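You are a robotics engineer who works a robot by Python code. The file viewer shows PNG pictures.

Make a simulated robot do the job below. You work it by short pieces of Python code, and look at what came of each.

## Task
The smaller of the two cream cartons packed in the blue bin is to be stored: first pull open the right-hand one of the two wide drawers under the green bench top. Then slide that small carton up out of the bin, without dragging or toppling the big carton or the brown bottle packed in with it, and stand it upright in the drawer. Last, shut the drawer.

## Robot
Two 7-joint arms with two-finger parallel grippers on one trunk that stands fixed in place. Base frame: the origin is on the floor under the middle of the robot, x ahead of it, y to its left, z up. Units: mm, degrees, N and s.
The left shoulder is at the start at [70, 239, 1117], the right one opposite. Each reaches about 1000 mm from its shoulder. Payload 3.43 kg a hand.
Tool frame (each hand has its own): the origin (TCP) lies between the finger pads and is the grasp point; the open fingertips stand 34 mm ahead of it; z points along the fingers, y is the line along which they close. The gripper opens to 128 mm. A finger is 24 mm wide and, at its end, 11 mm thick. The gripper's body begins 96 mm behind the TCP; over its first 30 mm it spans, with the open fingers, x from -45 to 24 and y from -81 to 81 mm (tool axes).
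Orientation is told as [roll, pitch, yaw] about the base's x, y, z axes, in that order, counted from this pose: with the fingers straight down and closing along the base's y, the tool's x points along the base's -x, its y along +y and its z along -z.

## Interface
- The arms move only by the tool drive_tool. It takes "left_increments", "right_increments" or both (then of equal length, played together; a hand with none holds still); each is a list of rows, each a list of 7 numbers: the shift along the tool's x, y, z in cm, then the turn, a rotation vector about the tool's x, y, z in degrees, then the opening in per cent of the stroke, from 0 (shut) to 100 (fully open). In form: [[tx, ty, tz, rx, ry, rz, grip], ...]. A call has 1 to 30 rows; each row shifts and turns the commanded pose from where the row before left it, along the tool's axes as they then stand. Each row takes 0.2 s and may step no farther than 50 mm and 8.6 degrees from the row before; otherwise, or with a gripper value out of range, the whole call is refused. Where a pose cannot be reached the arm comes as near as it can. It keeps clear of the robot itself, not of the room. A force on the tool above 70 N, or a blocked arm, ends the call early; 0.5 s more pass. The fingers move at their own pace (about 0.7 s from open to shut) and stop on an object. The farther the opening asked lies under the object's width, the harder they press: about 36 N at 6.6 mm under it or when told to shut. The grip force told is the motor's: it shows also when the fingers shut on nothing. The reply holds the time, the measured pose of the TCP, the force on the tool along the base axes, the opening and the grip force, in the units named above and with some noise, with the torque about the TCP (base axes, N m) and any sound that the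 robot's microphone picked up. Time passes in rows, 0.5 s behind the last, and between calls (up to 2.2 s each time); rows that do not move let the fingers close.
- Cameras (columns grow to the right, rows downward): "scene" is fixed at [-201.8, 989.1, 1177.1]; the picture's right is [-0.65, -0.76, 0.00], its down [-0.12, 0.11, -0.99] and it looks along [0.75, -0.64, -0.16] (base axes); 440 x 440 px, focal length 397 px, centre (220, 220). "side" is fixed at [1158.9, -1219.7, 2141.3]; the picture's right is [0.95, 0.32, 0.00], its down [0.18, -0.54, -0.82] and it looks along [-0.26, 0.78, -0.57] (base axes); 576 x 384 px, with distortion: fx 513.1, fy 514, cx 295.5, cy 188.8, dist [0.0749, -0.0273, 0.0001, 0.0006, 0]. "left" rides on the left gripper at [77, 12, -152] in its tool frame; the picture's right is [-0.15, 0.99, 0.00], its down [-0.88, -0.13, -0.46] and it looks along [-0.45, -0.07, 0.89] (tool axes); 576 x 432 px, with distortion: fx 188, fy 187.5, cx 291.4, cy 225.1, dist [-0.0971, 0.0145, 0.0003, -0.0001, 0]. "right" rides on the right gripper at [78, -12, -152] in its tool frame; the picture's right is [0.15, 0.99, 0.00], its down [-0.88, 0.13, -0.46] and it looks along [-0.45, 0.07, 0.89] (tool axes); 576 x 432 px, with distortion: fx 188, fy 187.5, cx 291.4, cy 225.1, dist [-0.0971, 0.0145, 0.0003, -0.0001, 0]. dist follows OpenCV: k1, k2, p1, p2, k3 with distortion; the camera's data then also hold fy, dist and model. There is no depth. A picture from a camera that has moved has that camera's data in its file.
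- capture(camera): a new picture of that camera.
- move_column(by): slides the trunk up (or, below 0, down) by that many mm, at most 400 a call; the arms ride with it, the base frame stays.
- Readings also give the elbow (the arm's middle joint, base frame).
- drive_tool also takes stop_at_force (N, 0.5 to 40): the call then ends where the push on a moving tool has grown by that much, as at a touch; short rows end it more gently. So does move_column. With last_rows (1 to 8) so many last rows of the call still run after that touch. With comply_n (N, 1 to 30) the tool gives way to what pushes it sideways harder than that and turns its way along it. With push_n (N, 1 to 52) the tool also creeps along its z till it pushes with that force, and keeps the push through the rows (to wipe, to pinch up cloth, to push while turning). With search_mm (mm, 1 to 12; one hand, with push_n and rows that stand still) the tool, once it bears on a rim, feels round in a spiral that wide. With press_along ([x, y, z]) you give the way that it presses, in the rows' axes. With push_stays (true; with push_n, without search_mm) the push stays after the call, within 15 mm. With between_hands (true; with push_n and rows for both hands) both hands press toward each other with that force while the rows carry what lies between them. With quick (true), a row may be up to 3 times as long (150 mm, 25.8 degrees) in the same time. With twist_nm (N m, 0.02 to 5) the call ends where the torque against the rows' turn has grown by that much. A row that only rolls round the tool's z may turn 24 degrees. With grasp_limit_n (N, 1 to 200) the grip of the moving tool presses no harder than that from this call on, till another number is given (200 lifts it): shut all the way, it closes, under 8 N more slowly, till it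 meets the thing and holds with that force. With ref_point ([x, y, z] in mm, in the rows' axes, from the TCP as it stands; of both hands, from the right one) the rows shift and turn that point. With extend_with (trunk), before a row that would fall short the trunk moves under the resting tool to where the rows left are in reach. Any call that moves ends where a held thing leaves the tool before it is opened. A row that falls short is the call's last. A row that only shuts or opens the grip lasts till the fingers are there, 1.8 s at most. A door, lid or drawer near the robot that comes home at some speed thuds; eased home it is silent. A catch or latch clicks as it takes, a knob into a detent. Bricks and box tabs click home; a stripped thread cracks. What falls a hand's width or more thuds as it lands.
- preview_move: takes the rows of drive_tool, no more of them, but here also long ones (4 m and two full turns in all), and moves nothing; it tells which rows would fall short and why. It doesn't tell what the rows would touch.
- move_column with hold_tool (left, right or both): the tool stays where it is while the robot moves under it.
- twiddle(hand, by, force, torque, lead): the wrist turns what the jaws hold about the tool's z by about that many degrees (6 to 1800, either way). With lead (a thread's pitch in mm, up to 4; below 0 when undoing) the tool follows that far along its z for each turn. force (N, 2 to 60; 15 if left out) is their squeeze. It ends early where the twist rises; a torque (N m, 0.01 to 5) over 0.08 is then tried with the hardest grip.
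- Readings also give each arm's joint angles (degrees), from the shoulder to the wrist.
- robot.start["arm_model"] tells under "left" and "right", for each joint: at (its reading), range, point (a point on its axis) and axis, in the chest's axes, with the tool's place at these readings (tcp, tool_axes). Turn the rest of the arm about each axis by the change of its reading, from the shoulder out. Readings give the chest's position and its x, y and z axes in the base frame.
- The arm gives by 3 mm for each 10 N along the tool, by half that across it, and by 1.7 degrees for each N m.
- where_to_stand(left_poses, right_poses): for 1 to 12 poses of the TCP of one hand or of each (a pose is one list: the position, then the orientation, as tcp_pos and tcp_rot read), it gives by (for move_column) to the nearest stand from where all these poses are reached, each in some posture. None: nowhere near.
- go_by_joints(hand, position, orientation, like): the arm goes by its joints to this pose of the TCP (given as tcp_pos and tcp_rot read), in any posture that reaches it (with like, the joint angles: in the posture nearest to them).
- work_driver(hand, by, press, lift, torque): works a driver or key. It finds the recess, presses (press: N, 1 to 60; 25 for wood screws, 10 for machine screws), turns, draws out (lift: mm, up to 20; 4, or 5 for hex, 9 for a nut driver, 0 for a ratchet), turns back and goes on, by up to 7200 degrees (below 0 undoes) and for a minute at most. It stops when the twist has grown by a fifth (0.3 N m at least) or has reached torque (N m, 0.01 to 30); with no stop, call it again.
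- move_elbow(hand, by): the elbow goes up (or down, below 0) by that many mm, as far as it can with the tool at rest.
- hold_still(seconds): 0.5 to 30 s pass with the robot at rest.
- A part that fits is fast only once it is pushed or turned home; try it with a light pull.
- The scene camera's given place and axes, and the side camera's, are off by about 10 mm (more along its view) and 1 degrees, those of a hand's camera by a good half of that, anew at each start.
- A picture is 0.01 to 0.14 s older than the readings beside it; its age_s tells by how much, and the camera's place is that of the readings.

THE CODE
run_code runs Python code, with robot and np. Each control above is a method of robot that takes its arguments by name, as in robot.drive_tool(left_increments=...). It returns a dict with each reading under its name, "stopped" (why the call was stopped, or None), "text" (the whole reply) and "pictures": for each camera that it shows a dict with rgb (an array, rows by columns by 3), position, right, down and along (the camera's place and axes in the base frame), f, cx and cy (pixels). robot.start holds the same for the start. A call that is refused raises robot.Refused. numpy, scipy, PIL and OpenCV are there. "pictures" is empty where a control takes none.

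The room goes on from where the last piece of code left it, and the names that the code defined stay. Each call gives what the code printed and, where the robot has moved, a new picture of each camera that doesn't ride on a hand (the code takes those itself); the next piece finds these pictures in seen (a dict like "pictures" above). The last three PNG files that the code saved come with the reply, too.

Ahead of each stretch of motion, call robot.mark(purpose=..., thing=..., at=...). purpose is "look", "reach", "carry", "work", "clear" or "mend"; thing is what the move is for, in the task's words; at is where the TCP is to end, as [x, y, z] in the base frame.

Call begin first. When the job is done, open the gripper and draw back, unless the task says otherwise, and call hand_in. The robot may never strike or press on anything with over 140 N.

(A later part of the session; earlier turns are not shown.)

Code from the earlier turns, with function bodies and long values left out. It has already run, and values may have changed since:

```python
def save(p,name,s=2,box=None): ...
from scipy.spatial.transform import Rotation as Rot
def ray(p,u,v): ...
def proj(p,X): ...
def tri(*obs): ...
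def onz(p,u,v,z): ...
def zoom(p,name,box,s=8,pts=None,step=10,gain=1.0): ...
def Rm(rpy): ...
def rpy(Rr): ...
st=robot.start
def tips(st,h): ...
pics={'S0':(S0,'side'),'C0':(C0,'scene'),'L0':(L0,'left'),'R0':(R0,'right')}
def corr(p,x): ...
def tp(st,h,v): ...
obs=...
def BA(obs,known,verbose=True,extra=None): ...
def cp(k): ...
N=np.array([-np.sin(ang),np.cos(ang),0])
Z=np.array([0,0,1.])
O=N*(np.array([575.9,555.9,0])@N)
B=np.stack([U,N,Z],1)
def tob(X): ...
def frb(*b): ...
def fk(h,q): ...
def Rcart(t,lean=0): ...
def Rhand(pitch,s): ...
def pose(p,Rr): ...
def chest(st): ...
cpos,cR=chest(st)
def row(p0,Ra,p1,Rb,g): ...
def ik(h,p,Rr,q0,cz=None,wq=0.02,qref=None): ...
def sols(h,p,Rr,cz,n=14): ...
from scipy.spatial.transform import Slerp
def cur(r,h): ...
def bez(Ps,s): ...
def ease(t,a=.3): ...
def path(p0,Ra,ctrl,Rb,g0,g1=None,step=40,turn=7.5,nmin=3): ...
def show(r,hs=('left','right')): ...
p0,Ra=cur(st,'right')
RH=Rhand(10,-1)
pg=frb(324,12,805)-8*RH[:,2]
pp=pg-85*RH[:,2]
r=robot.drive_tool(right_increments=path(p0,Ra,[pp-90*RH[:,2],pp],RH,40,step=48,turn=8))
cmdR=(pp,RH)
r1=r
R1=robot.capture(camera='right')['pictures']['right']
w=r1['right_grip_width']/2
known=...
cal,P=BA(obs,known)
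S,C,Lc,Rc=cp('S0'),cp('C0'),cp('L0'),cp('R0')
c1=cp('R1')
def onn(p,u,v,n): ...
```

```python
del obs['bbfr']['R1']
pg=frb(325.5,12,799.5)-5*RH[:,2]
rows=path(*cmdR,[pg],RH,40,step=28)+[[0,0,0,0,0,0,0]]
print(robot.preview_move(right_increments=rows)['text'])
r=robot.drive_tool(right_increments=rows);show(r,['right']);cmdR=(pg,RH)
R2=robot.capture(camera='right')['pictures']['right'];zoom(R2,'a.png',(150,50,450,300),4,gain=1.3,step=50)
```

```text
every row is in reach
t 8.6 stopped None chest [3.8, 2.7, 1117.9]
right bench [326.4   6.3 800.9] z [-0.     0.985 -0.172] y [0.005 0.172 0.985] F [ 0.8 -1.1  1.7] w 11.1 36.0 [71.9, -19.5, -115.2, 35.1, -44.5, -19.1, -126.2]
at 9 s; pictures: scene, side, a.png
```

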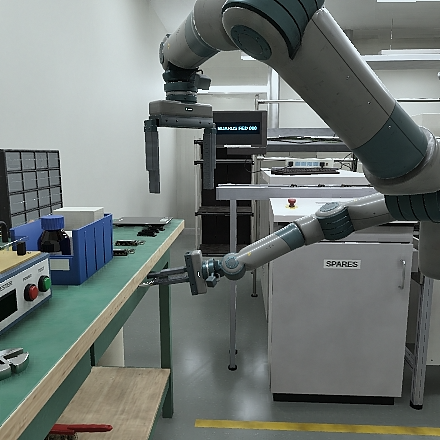

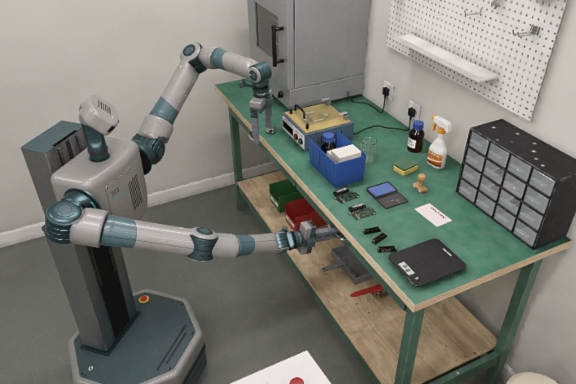

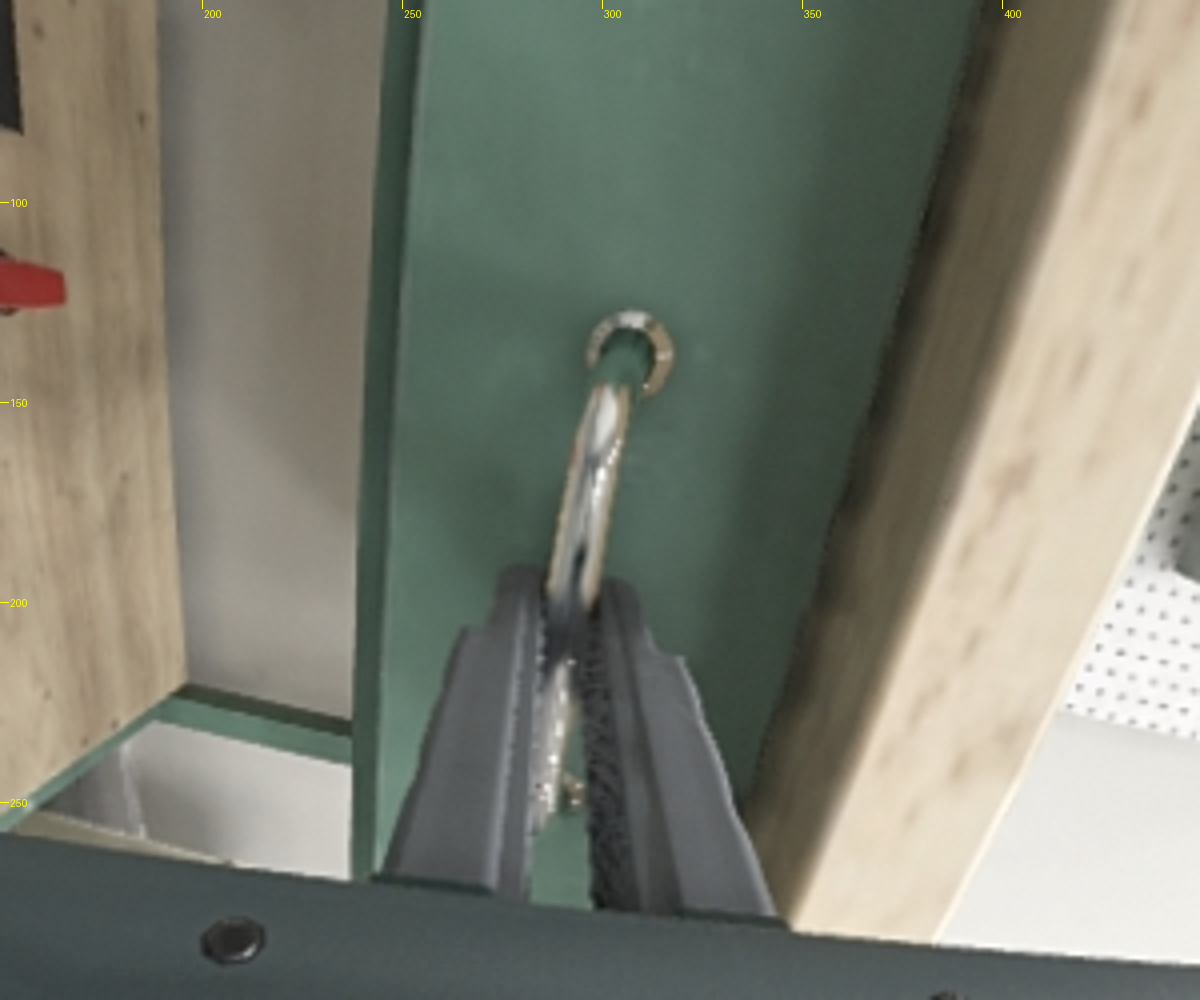

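```python
r_closed=r;S2=seen['side'];C2=seen['scene']
po=pg-270*N
rows=path(*cmdR,[po],RH,0,step=20)
print(len(rows),robot.preview_move(right_increments=rows)['text'])
robot.mark(purpose='work',thing='right-hand drawer',at=po.round().tolist())
r=robot.drive_tool(right_increments=rows,comply_n=10);show(r);print(r['text'])
R3=robot.capture(camera='right')['pictures']['right'];zoom(R3,'a.png',(150,50,450,300),3,gain=1.3,step=50)
L3=robot.capture(camera='left')['pictures']['left'];zoom(L3,'b.png',(0,0,576,432),2,gain=1.2,step=50)
```

```text
20 every row is in reach
t 13.0 stopped None chest [4.6, 2.2, 1117.8]
left bench [ -29.7 -127.5 1140.8] z [ 0.    -0.002 -1.   ] y [-0.71   0.704 -0.002] F [ 0.6 -0.1 -0.1] w 128.1 0.0 [-6.1, 123.7, 17.3, 104.1, 124.8, -90.3, 21.4]
right bench [ 325.1 -263.   800.3] z [ 0.009  0.985 -0.174] y [0.007 0.174 0.985] F [2.7 6.9 1.3] w 11.1 36.2 [80.5, 11.1, -125.0, 107.0, -29.4, -60.2, -149.2]
t: 13.0
left_tcp_pos: [456.1, 495.6, 1140.8]
left_tcp_rot: [-0.1, 0.1, 0.1]
left_ft_force: [0.3, -0.5, -0.1]
left_wrist_torque: [0.03, 0.02, -0.01]
left_grip_width: 128.1
left_grip_force: 0.0
left_joint angles: [-6.1, 123.7, 17.3, 104.1, 124.8, -90.3, 21.4]
left_elbow: [123.8, 589.7, 1359.2]
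right_tcp_pos: [610.2, 148.5, 800.3]
right_tcp_rot: [80.0, 0.3, -45.7]
right_ft_force: [6.8, 2.9, 1.3]
right_wrist_torque: [0.12, 0.1, -0.26]
right_grip_width: 11.1
right_grip_force: 36.2
right_joint angles: [80.5, 11.1, -125.0, 107.0, -29.4, -60.2, -149.2]
right_elbow: [486.2, -297.0, 1029.1]
right joints allow a turn about the tool's z of: [290.0, -40.0]
trunk travel left (down, up): [-597.0, 343.0]
chest position: [4.6, 2.2, 1117.8]
chest axes: [[1.0, 0.0, -0.004], [0.0, 1.0, -0.002], [0.004, 0.002, 1.0]]
at 13 s; pictures: scene, side, a.png, b.png
```

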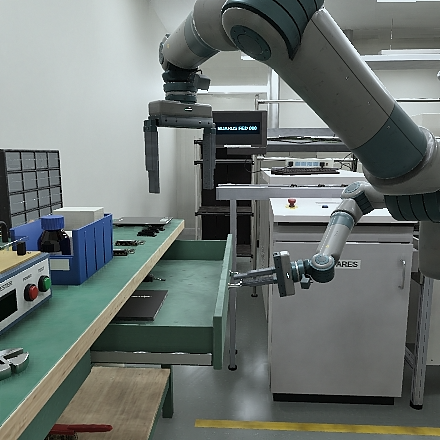

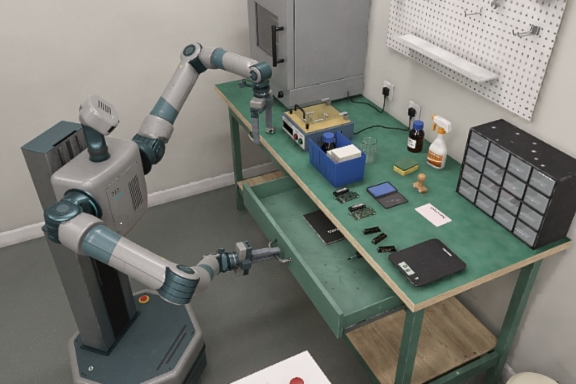

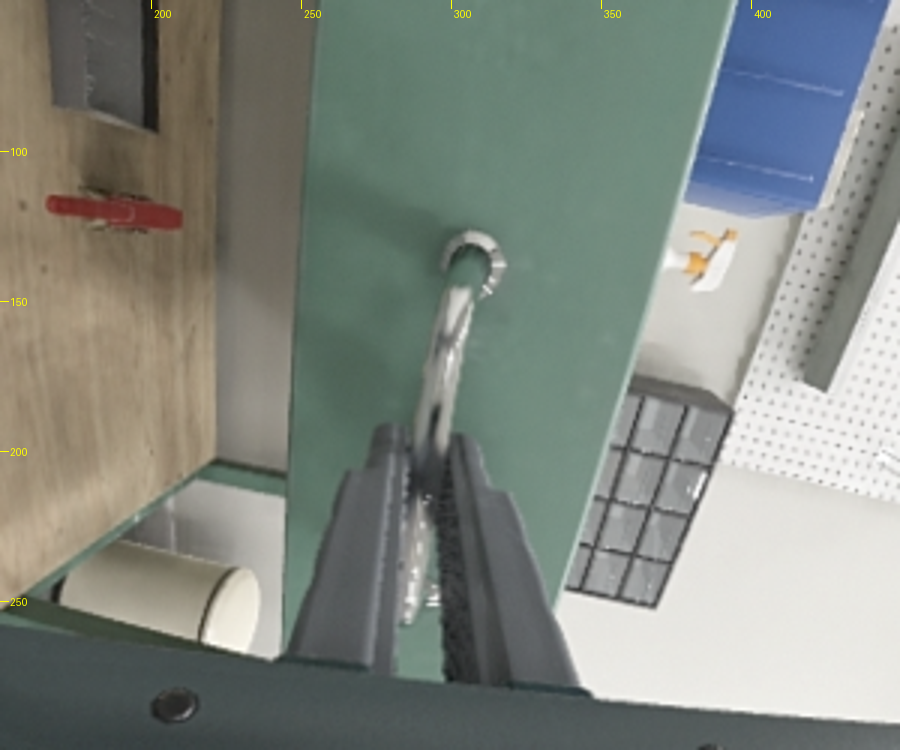

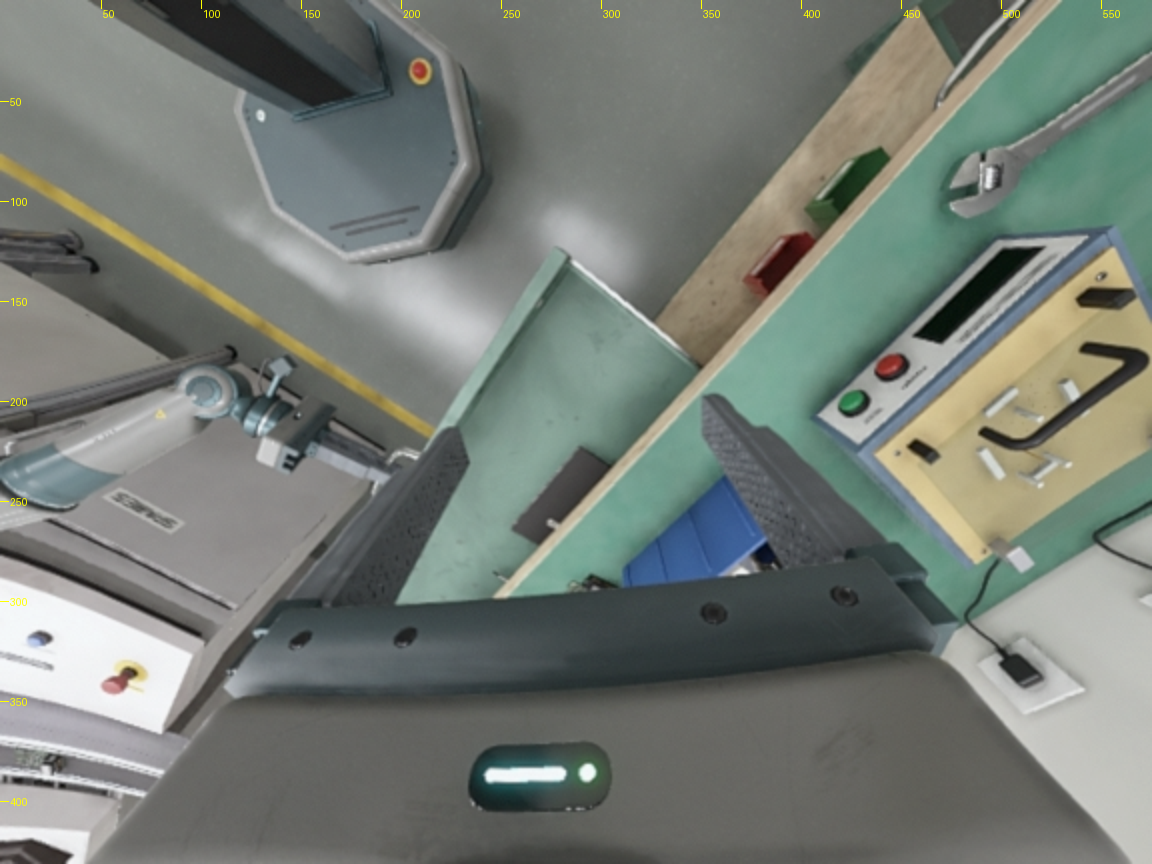

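```python
r_open=r
pics['S3']=(seen['side'],'side');pics['C3']=(seen['scene'],'scene');pics['L3']=(L3,'left')
zoom(cp('C3'),'a.png',(80,220,250,380),7,gain=1.3)
zoom(cp('S3'),'b.png',(235,165,415,345),6,gain=1.3)
zoom(cp('L3'),'c.png',(190,110,370,310),6,gain=1.1)
```

```text
at 13 s; pictures: a.png, b.png, c.png
```

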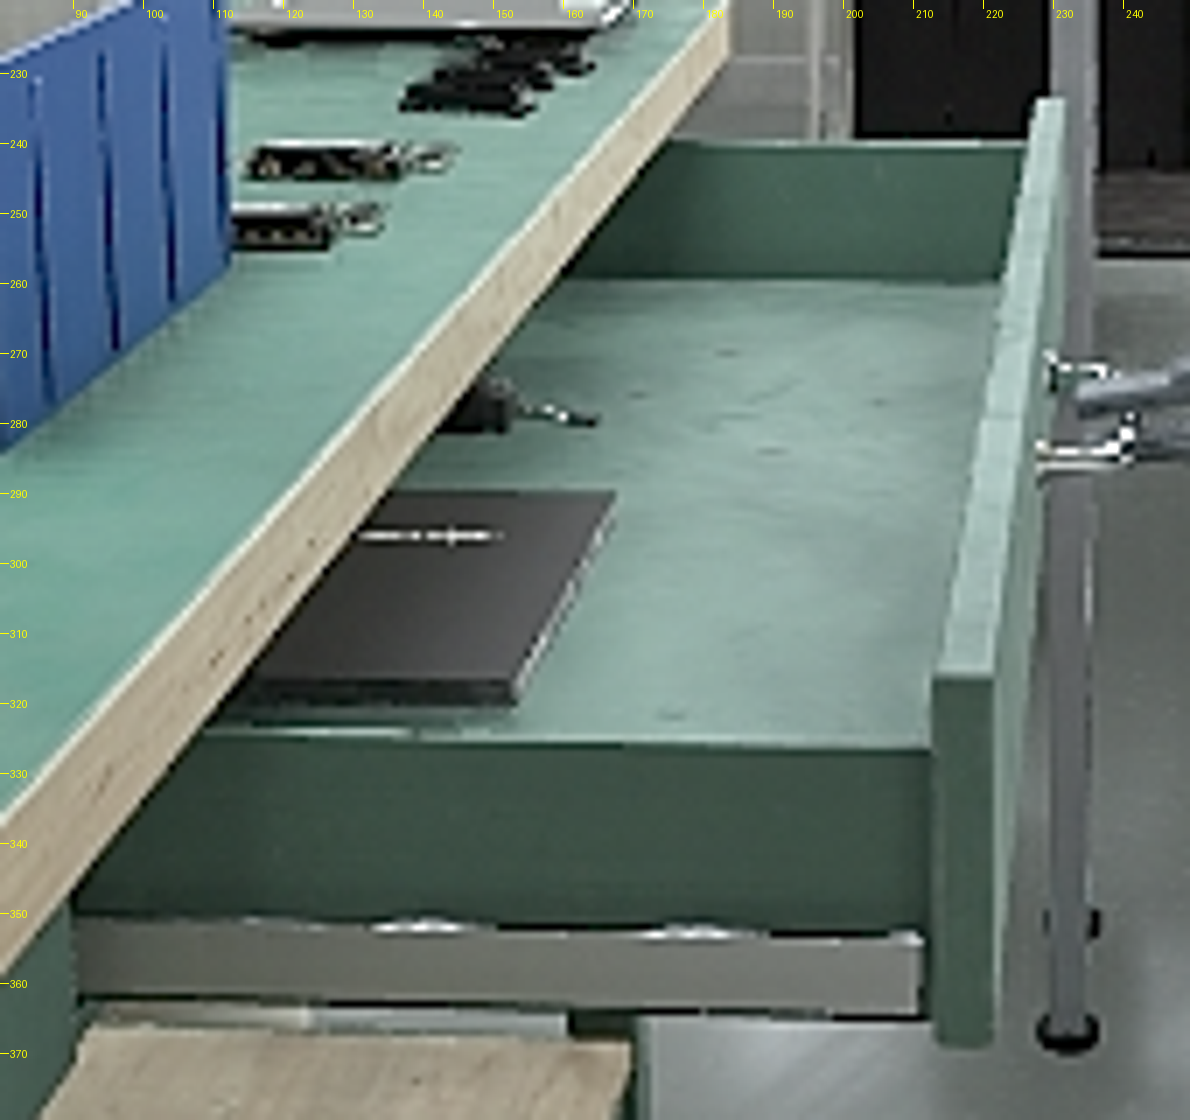

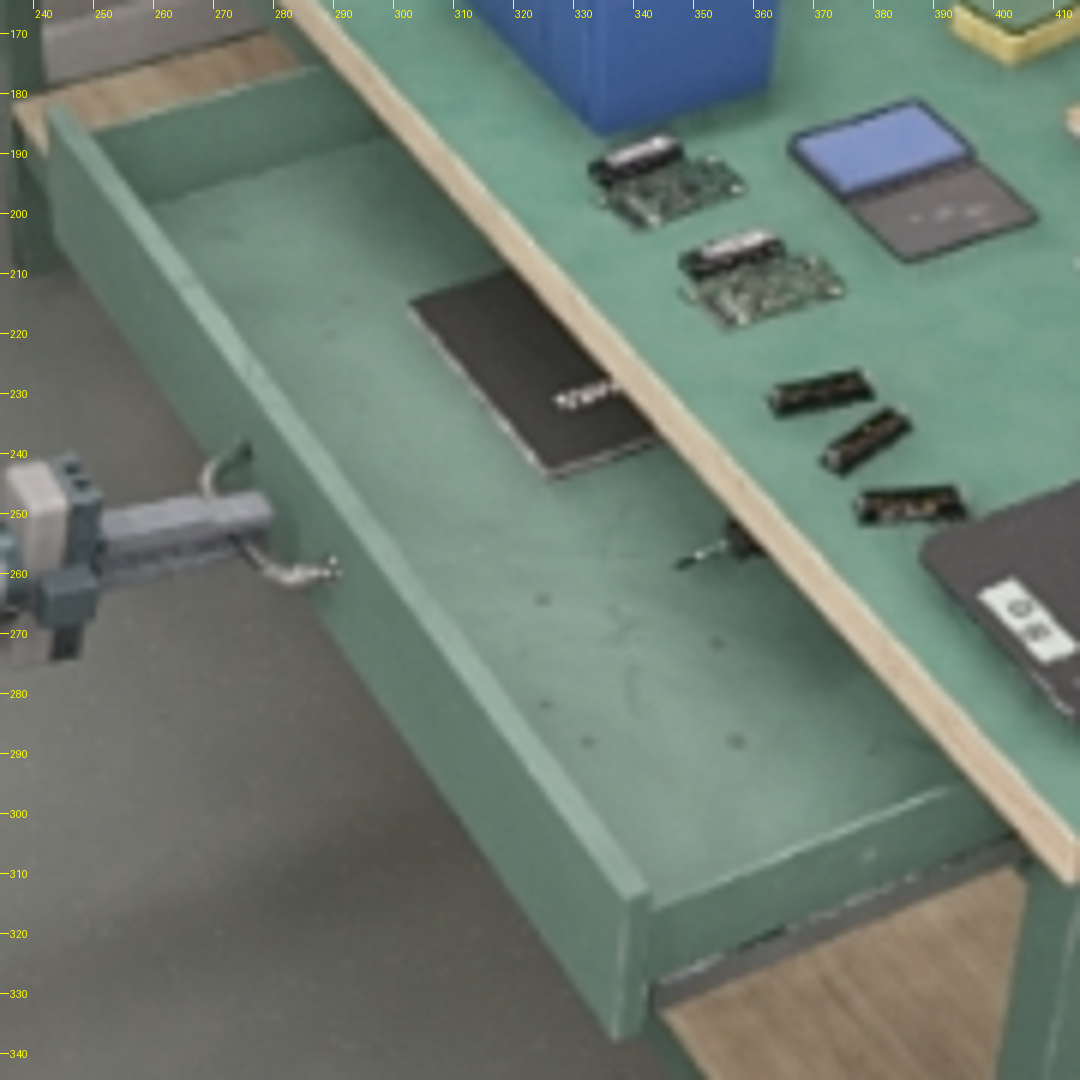

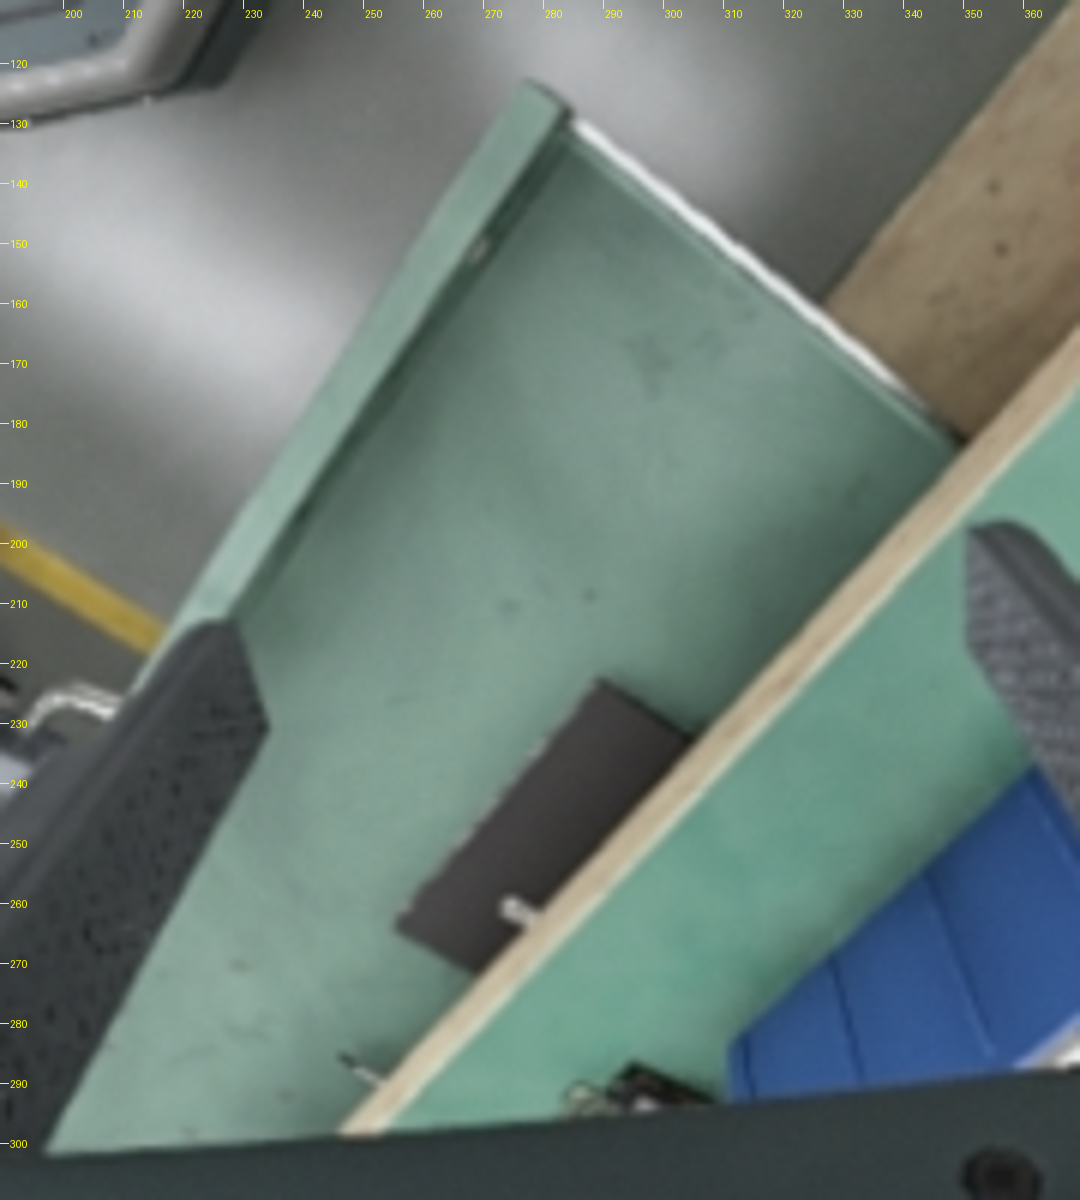

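```python
obs.update({'dl':{'C3':(221.5,316),'S3':(242.3,182.2),'L3':(277,122.5)},
'dli':{'C3':(212.7,316),'S3':(245.7,181.3),'L3':(283.7,127.7)},
'dr':{'C3':(231.5,233.7),'S3':(339,314)},
'nb1':{'C3':(152.5,316.7),'S3':(302.7,214.3),'L3':(289.5,222.7)},
'nb2':{'C3':(167.5,290),'S3':(325.7,243),'L3':(255,264.3)},
'pen':{'C3':(165,280),'S3':(347,259),'L3':(246,285.3)},
'spot':{'S3':(325,264.3),'L3':(229.2,270.2),'C3':(189.5,284)}})
cal,P=BA(obs,known)
for n in ('dl','dli','dr','nb1','nb2','pen','spot','btfr','btfl','btbl','btbr','gfl','gbl','cap'):print(n,tob(P[n]))
S,C,Lc,Rc=cp('S0'),cp('C0'),cp('L0'),cp('R0')
print('tester handle',tob(tri((S,303.5,110),(Lc,509,221))[0]),tob(tri((S,295.5,104.5),(Lc,570,180))[0]))
print('oven',tob(onz(S,290,110,901)),tob(onz(S,272,94.5,901)))
qs=np.array(r['left_joint angles'])
def simj(qa,qb,cz):
    c=cpos.copy();c[2]=cz
    for s in np.linspace(0,1,9):
        p,Rr,pts=fk('left',qa*(1-s)+qb*s);print(round(s,2),tob(c+cR@p),(B.T@cR@Rr[:,2]).round(2),'elbow',tob(c+cR@pts[3]))
for qref in ([70,41,-9,28,47,-94,-74],[78,48,-60,28,95,-82,-70],[86,50,-92,28,117,-76,-71]):
    q,e,el=ik('left',frb(40,165,1090),Rcart(25),qref,1267);print(q.round(),e);simj(qs,q,1267)
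```

```text
[[ 5.52 -2.24 -5.08 -0.65  0.18  0.38]
 [ 5.41 -7.67 -4.83 -0.38  1.53  0.3 ]
 [ 2.28 -4.71  0.85 -0.42 -0.25 -0.76]
 [-1.93  6.08 10.92 -0.43  0.66 -0.3 ]]
[('R1', 'known', array([-0.6,  1.8])), ('R1', 'known', array([-1.9,  0.9])), ('R1', 'known', array([-1.9,  1.6]))]
dl [ -88.8 -212.6  858.3]
dli [ -89.1 -195.3  858. ]
dr [ 745.1 -210.9  855.7]
nb1 [122.7 -22.1 760.1]
nb2 [331.6 -21.9 758.7]
pen [447.3   8.2 753.5]
spot [427.6 -79.4 746.7]
btfr [ 183.3   96.1 1023.8]
btfl [ -45.    95.6 1025.1]
btbl [ -45.3  238.1 1026.9]
btbr [ 184.7  238.4 1024.2]
gfl [ 109.6  116.1 1042.7]
gbl [ 109.4  219.8 1042.8]
cap [-5.0000e-01  1.6800e+02  1.0457e+03]
tester handle [-209.8  152.4 1067.6] [-293.8  155.6 1063.8]
oven [-545.5  248.3  901. ] [-763.7  242.4  901. ]
[  74.   44.   -9.   35.   47. -104.  -71.] 0.003196896144780014
0.0 [ -32.2 -133.  1293. ] [ 0. -0. -1.] elbow [-329.1 -293.8 1508.5]
0.12 [ -93.4  -56.1 1315.6] [ 0.16  0.14 -0.98] elbow [-382.5 -293.8 1449.1]
0.25 [-157.7    8.3 1309.6] [ 0.28  0.23 -0.93] elbow [-410.7 -285.9 1380.5]
0.38 [-206.    61.7 1274.5] [ 0.35  0.29 -0.89] elbow [-412.1 -269.3 1311.4]
0.5 [-222.8  105.8 1219.4] [ 0.41  0.29 -0.87] elbow [-387.2 -245.3 1250.5]
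0.62 [-200.6  140.3 1159.5] [ 0.45  0.25 -0.86] elbow [-339.1 -217.1 1205.8]
0.75 [-141.8  163.4 1110.9] [ 0.47  0.18 -0.86] elbow [-273.2 -189.1 1183. ]
0.88 [ -56.6  172.3 1085.8] [ 0.47  0.09 -0.88] elbow [-195.8 -166.8 1185.1]
1.0 [  40.  165. 1090.] [ 0.42 -0.   -0.91] elbow [-114.2 -155.7 1212. ]
[ 84.  54. -62.  35.  92. -90. -65.] 0.003063310764693792
0.0 [ -32.2 -133.  1293. ] [ 0. -0. -1.] elbow [-329.1 -293.8 1508.5]
0.12 [ -97.4  -67.7 1292. ] [ 0.17  0.04 -0.98] elbow [-383.6 -298.3 1454.4]
0.25 [-153.4  -14.  1261.8] [ 0.31  0.06 -0.95] elbow [-414.1 -293.3 1390.5]
0.38 [-184.3   30.3 1209.5] [ 0.41  0.06 -0.91] elbow [-418.7 -278.1 1326.1]
0.5 [-181.9   67.4 1149.2] [ 0.48  0.04 -0.87] elbow [-398.2 -254.  1270.3]
0.62 [-147.7   98.6 1096.3] [ 0.52  0.01 -0.85] elbow [-356.1 -224.3 1231.1]
0.75 [ -90.7  124.6 1063.9] [ 0.52 -0.02 -0.85] elbow [-297.9 -194.1 1214.4]
0.88 [ -23.9  146.4 1060.4] [ 0.49 -0.03 -0.87] elbow [-230.2 -168.8 1222.8]
1.0 [  40.  165. 1090.] [ 0.42 -0.   -0.91] elbow [-160.4 -154.1 1255.7]
[ 95.  55. -93.  35. 114. -82. -67.] 0.0036427017894309884
0.0 [ -32.2 -133.  1293. ] [ 0. -0. -1.] elbow [-329.1 -293.8 1508.5]
0.12 [-101.8  -73.4 1279. ] [ 0.19 -0.01 -0.98] elbow [-386.7 -300.8 1453.8]
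0.25 [-154.9  -25.9 1234.5] [ 0.35 -0.03 -0.94] elbow [-418.3 -296.7 1388.4]
0.38 [-176.7   12.3 1170.4] [ 0.47 -0.05 -0.88] elbow [-422.1 -280.9 1323. ]
0.5 [-163.    44.  1103.9] [ 0.54 -0.08 -0.84] elbow [-399.5 -255.1 1268.5]
0.62 [-120.5   72.  1051.9] [ 0.57 -0.12 -0.81] elbow [-355.2 -223.5 1233.9]
0.75 [ -63.    99.4 1027. ] [ 0.55 -0.13 -0.82] elbow [-296.3 -192.  1225. ]
0.88 [  -5.5  130.  1037.6] [ 0.5  -0.1  -0.86] elbow [-230.9 -167.2 1243.6]
1.0 [  40.  165. 1090.] [ 0.42 -0.   -0.91] elbow [-167.1 -155.2 1288. ]
at 13 s; pictures: none, as the robot has not moved
```

```python
q,e,el=ik('right',*cur(r,'right'),r['right_joint angles'],1267);print(q.round(),e,tob(el))
if e<1:
    robot.mark(purpose='reach',thing='small cream carton',at=frb(66,169,982).round().tolist())
    r=robot.move_column(by=150,hold_tool='right');show(r)
qs=np.array(r['left_joint angles'])
pv,Rv=frb(45,150,1150),Rcart(15)
for qref in ([70,41,-9,28,47,-94,-74],[74,46,-30,35,68,-98,-70]):
    q,e,el=ik('left',pv,Rv,qref,r['chest position'][2]);print(q.round(),e);simj(qs,q,r['chest position'][2])
```

```text
[  66.    6. -130.   85.  -45.  -57. -137.] 0.006217037443640927 [ 503.9 -664.1 1071.8]
t 15.8 stopped None chest [4.9, 3.2, 1265.1]
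left bench [ -29.6 -127.7 1289.9] z [ 0.    -0.002 -1.   ] y [-0.71   0.704 -0.002] F [ 0.4 -0.3  1.2] w 128.1 0.1 [-6.2, 123.5, 17.7, 104.1, 124.6, -90.6, 21.5]
right bench [ 325.1 -263.5  800.3] z [ 0.001  0.986 -0.167] y [0.007 0.167 0.986] F [3.6 5.6 1. ] w 11.1 36.2 [65.2, 7.5, -128.7, 86.3, -46.5, -56.1, -137.9]
[  82.   42.  -16.   36.   40. -112.  -67.] 0.0029409890149569543
0.0 [ -32.2 -133.1 1291.7] [-0.  0. -1.] elbow [-329.4 -293.1 1505.4]
0.12 [-101.7  -56.4 1312.3] [ 0.15  0.14 -0.98] elbow [-385.3 -294.6 1444.4]
0.25 [-169.9    5.9 1301.5] [ 0.24  0.23 -0.94] elbow [-413.2 -286.4 1373.4]
0.38 [-215.9   56.6 1261.9] [ 0.3   0.27 -0.92] elbow [-411.4 -267.9 1303.2]
0.5 [-225.4   98.  1206.8] [ 0.35  0.25 -0.9 ] elbow [-381.2 -241.  1244.1]
0.62 [-194.2  130.3 1154.3] [ 0.37  0.2  -0.91] elbow [-327.  -209.9 1205.1]
0.75 [-129.   151.4 1121.3] [ 0.37  0.12 -0.92] elbow [-255.2 -180.4 1192.1]
0.88 [ -43.8  158.7 1118.7] [ 0.34  0.05 -0.94] elbow [-174.1 -159.4 1207.5]
1.0 [  45.  150. 1150.] [ 0.26 -0.   -0.97] elbow [ -92.2 -153.3 1249.6]
[  85.   47.  -36.   36.   59. -107.  -62.] 0.0017621107529077302
0.0 [ -32.2 -133.1 1291.7] [-0.  0. -1.] elbow [-329.4 -293.1 1505.4]
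0.12 [-102.4  -61.8 1302.8] [ 0.15  0.09 -0.98] elbow [-385.2 -296.3 1447.1]
0.25 [-166.1   -4.4 1282.7] [ 0.25  0.15 -0.96] elbow [-414.1 -289.4 1378.9]
0.38 [-204.1   42.6 1237.3] [ 0.33  0.17 -0.93] elbow [-414.3 -271.6 1311.1]
0.5 [-205.6   81.5 1181.7] [ 0.38  0.15 -0.92] elbow [-387.  -245.  1254.2]
0.62 [-170.4  113.  1133.4] [ 0.4   0.1  -0.91] elbow [-336.5 -213.6 1217. ]
0.75 [-107.3  135.9 1107.2] [ 0.39  0.04 -0.92] elbow [-269.2 -183.2 1205.3]
0.88 [ -30.5  148.6 1111.8] [ 0.34  0.   -0.94] elbow [-193.  -160.6 1221.5]
1.0 [  45.  150. 1150.] [ 0.26 -0.   -0.97] elbow [-116.1 -152.1 1263.9]
at 16 s; pictures: scene, side
```

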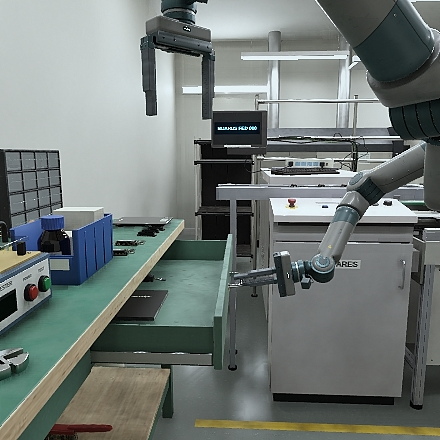

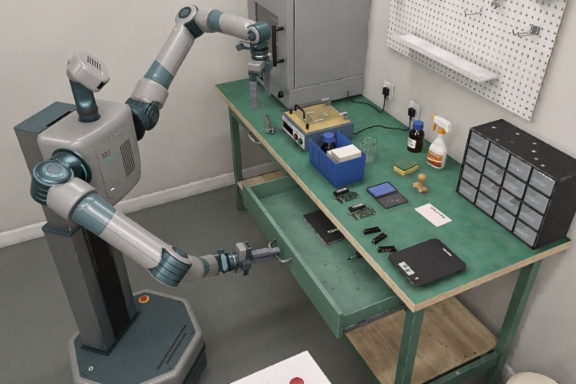

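```python
cz=r['chest position'][2]
def dev(qa,qb):
    c=cpos.copy();c[2]=cz
    Ps=np.array([c+cR@fk('left',qa*(1-s)+qb*s)[0] for s in np.linspace(0,1,21)]);d=Ps[-1]-Ps[0];d/=np.linalg.norm(d)
    return round(np.linalg.norm(np.cross(Ps-Ps[0],d),axis=1).max()),round(Ps[:,2].min()),round(np.linalg.norm(np.diff(Ps,axis=0),axis=1).sum())
for b,t in (((40,150,1170),20),((20,140,1170),20),((20,120,1170),15),((0,100,1170),10)):
  for qref in ([70,41,-9,28,47,-94,-74],[74,46,-30,35,68,-98,-70],[80,52,-55,35,88,-92,-66]):
    q,e,el=ik('left',frb(*b),Rcart(t),qref,cz);print(b,t,q.round(),round(e,1),dev(qs,q))
```

```text
(40, 150, 1170) 20 [  82.   44.  -14.   37.   43. -113.  -67.] 0.0 (243, 1138, 663)
(40, 150, 1170) 20 [  85.   48.  -34.   37.   62. -107.  -63.] 0.0 (221, 1127, 622)
(40, 150, 1170) 20 [  92.   52.  -58.   37.   82. -101.  -60.] 0.0 (206, 1108, 603)
(20, 140, 1170) 20 [  79.   47.  -14.   44.   48. -115.  -64.] 0.0 (221, 1145, 609)
(20, 140, 1170) 20 [  82.   52.  -32.   44.   64. -109.  -60.] 0.0 (204, 1138, 577)
(20, 140, 1170) 20 [  89.   56.  -57.   44.   83. -102.  -58.] 0.0 (192, 1121, 561)
(20, 120, 1170) 15 [  78.   51.  -27.   51.   60. -115.  -56.] 0.0 (199, 1139, 555)
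(20, 120, 1170) 15 [  79.   53.  -33.   51.   64. -113.  -55.] 0.0 (196, 1137, 549)
(20, 120, 1170) 15 [  89.   58.  -58.   51.   82. -104.  -52.] 0.0 (187, 1122, 539)
(0, 100, 1170) 10 [  79.   57.  -39.   59.   69. -115.  -50.] 0.0 (180, 1138, 508)
(0, 100, 1170) 10 [  79.   57.  -39.   59.   69. -115.  -50.] 0.0 (180, 1138, 508)
(0, 100, 1170) 10 [  88.   61.  -58.   59.   81. -108.  -48.] 0.0 (176, 1127, 506)
at 16 s; pictures: none, as the robot has not moved
```

```python
pv,Rv=frb(20,130,1170),Rcart(20)
q,e,el=ik('left',pv,Rv,[85,55,-47,48,77,-105,-57],cz);print(q.round(),e,dev(qs,q))
robot.mark(purpose='reach',thing='small cream carton',at=frb(66,169,982).round().tolist())
r=robot.go_by_joints(hand='left',position=pv.tolist(),orientation=rpy(Rv).tolist(),like=q.tolist());show(r)
r4=r;L4=robot.capture(camera='left')['pictures']['left'];pics['L4']=(L4,'left')
sm=[frb(u,n,991) for u in (36,107) for n in (137,202)]
zoom(cp('L4'),'a.png',(0,0,576,432),2,step=50)
zoom(cp('L4'),'b.png',(230,80,400,250),7,sm+[P[n] for n in ('btfr','btfl','btbl','btbr','gfl','gbl','gfr','gbr','cap')])
```

```text
[  84.   57.  -46.   48.   78. -105.  -55.] 0.0006571530334089452 (189, 1133, 542)
t 21.5 stopped None chest [5.2, 2.3, 1264.9]
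left bench [  19.9  130.4 1168.5] z [ 0.342 -0.002 -0.94 ] y [ 0.001  1.    -0.002] F [-0.2  0.5 -0.1] w 128.1 0.1 [82.2, 57.0, -42.6, 51.0, 76.3, -106.4, -54.1]
right bench [ 326.6 -264.6  800.7] z [ 0.003  0.985 -0.172] y [0.008 0.172 0.985] F [3.5 3.9 0.9] w 11.1 35.9 [65.3, 7.5, -128.7, 86.7, -45.9, -56.3, -138.5]
at 22 s; pictures: scene, side, a.png, b.png
```

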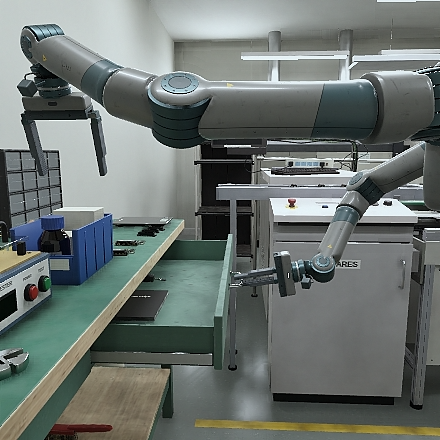

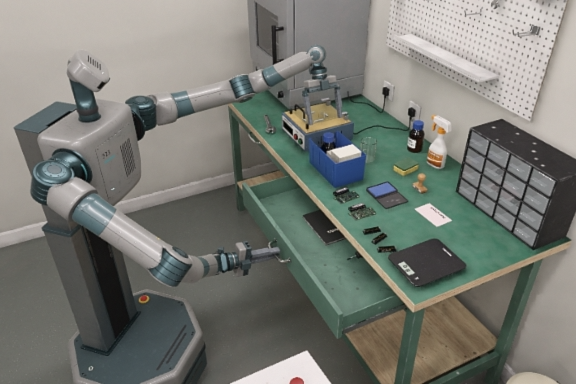

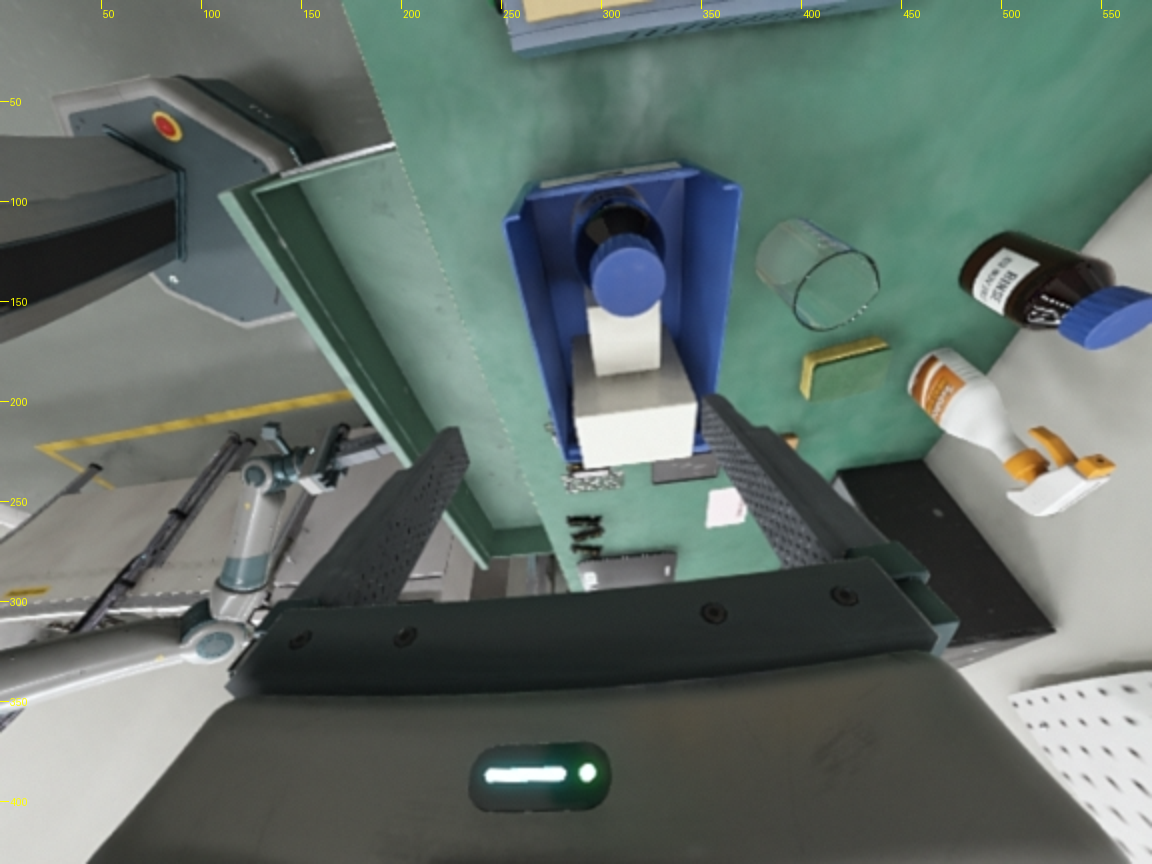

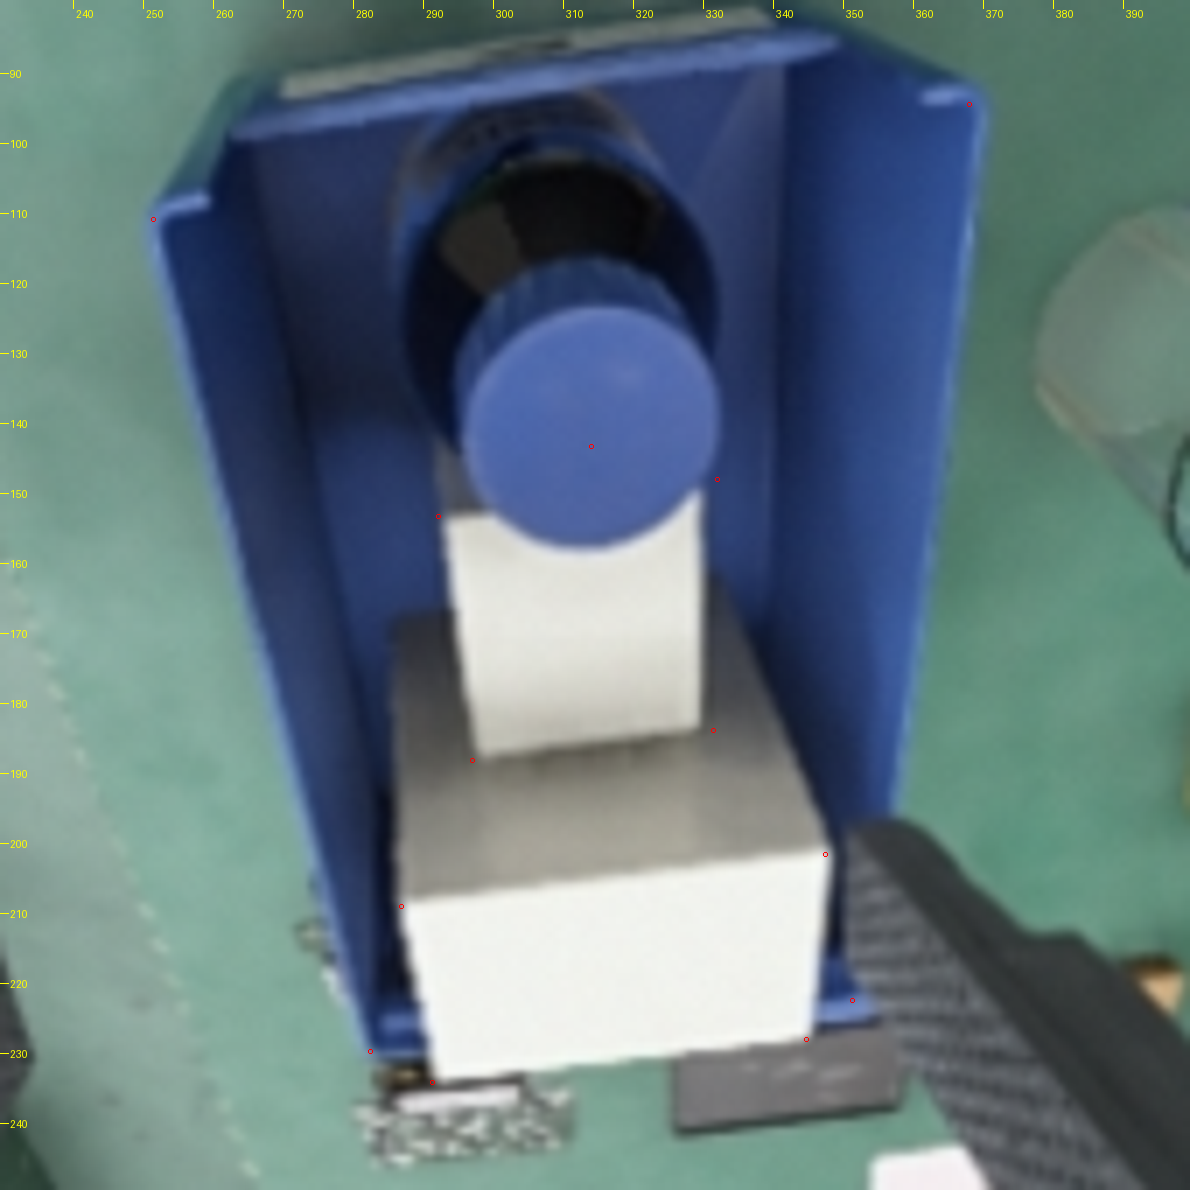

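```python
obs['sfl']={'S0':(326,150.7),'L0':(370,282.3),'L4':(293,153)}
for n,uv in dict(btfl=(251,109),btbl=(370,92),btfr=(281.5,231),gfl=(287.2,208.2),gbl=(347.6,200.8),gfr=(291.5,234),gbr=(345.3,227.7),cap=(314,141.5),dl=(108.5,97.5),dr=(242,284)).items(): obs[n]['L4']=uv
cal,P=BA(obs,known)
for n in ('sfl','btfr','btfl','btbl','btbr','gfl','gbl','cap','dl','dli','spot','nb1'):print(n,tob(P[n]))
c4=cp('L4');zt=P['sfl'][2]
print([tob(onz(c4,*q,zt)) for q in ((293,153),(329.6,148.3),(329.4,183.2),(298,187.5))])
print('cap',[tob(onz(c4,*q,1046)) for q in ((296,142),(332.3,139),(313,158))])
print('rim',[tob(onz(c4,*q,1025)) for q in ((266,170),(361,165))])
```

```text
[[ 6.64 -3.52 -7.28 -0.69  0.15  0.35]
 [ 6.05 -7.06 -7.43 -0.35  1.5   0.23]
 [ 2.33 -4.56  1.04 -0.37 -0.27 -0.74]
 [-1.92  6.33 10.6  -0.37  0.67 -0.33]]
[('R1', 'known', array([-0.6,  1.8])), ('R1', 'known', array([-1.9,  0.9])), ('R1', 'known', array([-2. ,  1.6]))]
sfl [ 36.  138.2 990.1]
btfr [ 183.5   95.1 1024.3]
btfl [ -47.    95.6 1024.7]
btbl [ -47.6  239.9 1026.5]
btbr [ 184.1  239.  1023.8]
gfl [ 108.6  116.8 1042.1]
gbl [ 108.4  220.2 1042.2]
cap [  -2.5  168.2 1045.2]
dl [ -88.1 -213.1  857.5]
dli [ -89.2 -195.6  857.2]
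spot [427.9 -79.4 746.1]
nb1 [122.6 -22.1 759.3]
[array([ 36.1, 138.4, 990.1]), array([ 36.4, 198.2, 990.1]), array([105.4, 198.2, 990.1]), array([106.2, 138.9, 990.1])]
cap [array([  -5.6,  145.3, 1046. ]), array([  -3.1,  191.4, 1046. ]), array([  19.8,  165.5, 1046. ])]
rim [array([  40.1,   94.7, 1025. ]), array([  52.9,  240.8, 1025. ])]
at 22 s; pictures: none, as the robot has not moved
```

```python
p0,Ra=cur(r,'left')
for t,lean in ((20,0),(22,0),(25,0),(22,1),(22,2)):
    RG_=Rcart(t,lean);ppre=frb(55,168.4,1075);pgr=frb(67,168.4,982);pl=pgr+150*Z
    rows=path(p0,Ra,[frb(45,168.4,1130),ppre],RG_,62.5,step=30)+path(ppre,RG_,[pgr],RG_,62.5,step=25)+path(pgr,RG_,[pl],RG_,0,step=30)
    print(t,lean,len(rows),robot.preview_move(left_increments=rows)['text'])
    q=np.array(r['left_joint angles'])
    for p in (ppre,pgr,pl,frb(40,-105,1000),frb(40,-105,824)):
        q,e,el=ik('left',p,RG_,q,cz);print('   ',q.round(),round(e,1),tob(el))
```

```text
20 0 20 every row is in reach
    [ 82.  48. -46.  29.  72. -95. -67.] 0.0 [-117.  -152.7 1243.3]
    [ 74.  45. -45.  26.  74. -87. -70.] 0.0 [-103.9 -157.4 1200.4]
    [ 90.  44. -48.  23.  69. -98. -68.] 0.0 [ -91.9 -153.6 1286.6]
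    [ 61.  82. -64. 112.  90. -69. -16.] 0.0 [-356.8 -224.4 1233.3]
    [ 47.  75. -72. 103.  80. -50. -19.] 0.0 [-331.4 -218.3 1176.1]
22 0 20 every row is in reach
    [ 81.  48. -44.  30.  74. -94. -67.] 0.0 [-123.3 -152.9 1239.3]
    [ 73.  46. -43.  27.  75. -86. -70.] 0.0 [-110.2 -157.8 1196.7]
    [ 89.  45. -46.  25.  71. -98. -68.] 0.0 [-100.1 -152.9 1280.9]
    [ 60.  83. -64. 113.  91. -67. -17.] 0.0 [-362.8 -228.3 1235.4]
    [ 46.  76. -72. 103.  82. -47. -21.] 0.0 [-336.1 -220.6 1177.7]
25 0 20 every row is in reach
    [ 79.  49. -43.  31.  76. -94. -67.] 0.0 [-132.1 -153.5 1233.4]
    [ 72.  47. -42.  28.  77. -86. -71.] 0.0 [-118.7 -158.5 1191.5]
    [ 87.  47. -44.  27.  73. -97. -67.] 0.0 [-111.  -152.3 1272.9]
    [ 58.  84. -64. 113.  93. -62. -19.] 0.0 [-371.3 -233.9 1239.1]
    [ 44.  77. -72. 103.  84. -43. -23.] 0.0 [-342.5 -223.9 1180.2]
22 1 20 every row is in reach
    [ 79.  49. -44.  33.  74. -94. -65.] 0.0 [-131.2 -153.4 1233.8]
    [ 72.  47. -43.  30.  75. -86. -69.] 0.0 [-119.9 -158.7 1190.8]
    [ 87.  47. -46.  29.  71. -98. -66.] 0.0 [-109.7 -152.3 1272.8]
    [ 59.  83. -63. 113.  90. -66. -17.] 0.0 [-364.  -229.1 1235.1]
    [ 45.  76. -71. 104.  80. -47. -19.] 0.0 [-337.6 -221.7 1176.9]
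22 2 20 every row is in reach
    [ 78.  50. -44.  36.  74. -93. -64.] 0.0 [-138.4 -154.  1229. ]
    [ 70.  48. -43.  33.  75. -85. -67.] 0.0 [-128.3 -159.6 1185.9]
    [ 86.  48. -45.  32.  72. -97. -64.] 0.0 [-117.7 -152.1 1266.2]
    [ 58.  83. -62. 114.  89. -66. -16.] 0.0 [-365.1 -229.9 1235. ]
    [ 44.  76. -70. 105.  78. -47. -18.] 0.0 [-338.9 -222.7 1176.3]
at 22 s; pictures: scene, side
```

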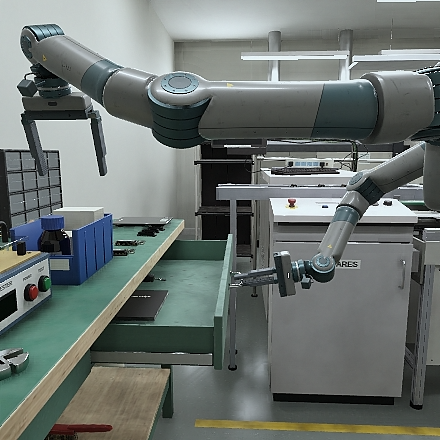

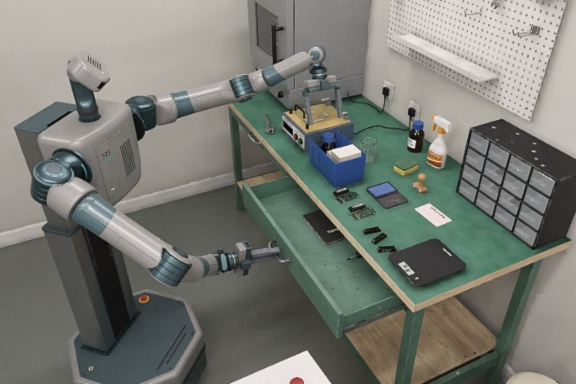

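```python
RC=Rcart(21);ppre=frb(55,168.4,1072)
r=robot.drive_tool(left_increments=path(pv,Rv,[frb(45,168.4,1130),ppre],RC,62.5,step=30));show(r);cmdL=(ppre,RC)
r5=r;L5=robot.capture(camera='left')['pictures']['left'];pics['L5']=(L5,'left')
sm=[frb(u,n,990) for u in (36,106) for n in (138.5,198.2)]
zoom(cp('L5'),'b.png',(190,60,400,290),5,sm+[P[n] for n in ('btfr','btfl','btbl','btbr','gfl','gbl','gfr','gbr','cap')]+list(tips(r,'left')))
```

```text
t 23.2 stopped None chest [5.6, 2.3, 1264.9]
left bench [  55.8  168.3 1070.1] z [ 0.36  -0.003 -0.933] y [-0.004  1.    -0.005] F [ 0.4 -1.1 -0.3] w 80.1 0.0 [78.9, 49.2, -42.9, 34.2, 72.6, -95.4, -64.4]
right bench [ 326.6 -264.6  800.7] z [ 0.003  0.985 -0.172] y [0.008 0.172 0.985] F [ 3.   3.8 -0.4] w 11.1 35.9 [65.3, 7.5, -128.7, 86.7, -45.9, -56.4, -138.5]
at 23 s; pictures: scene, side, b.png
```

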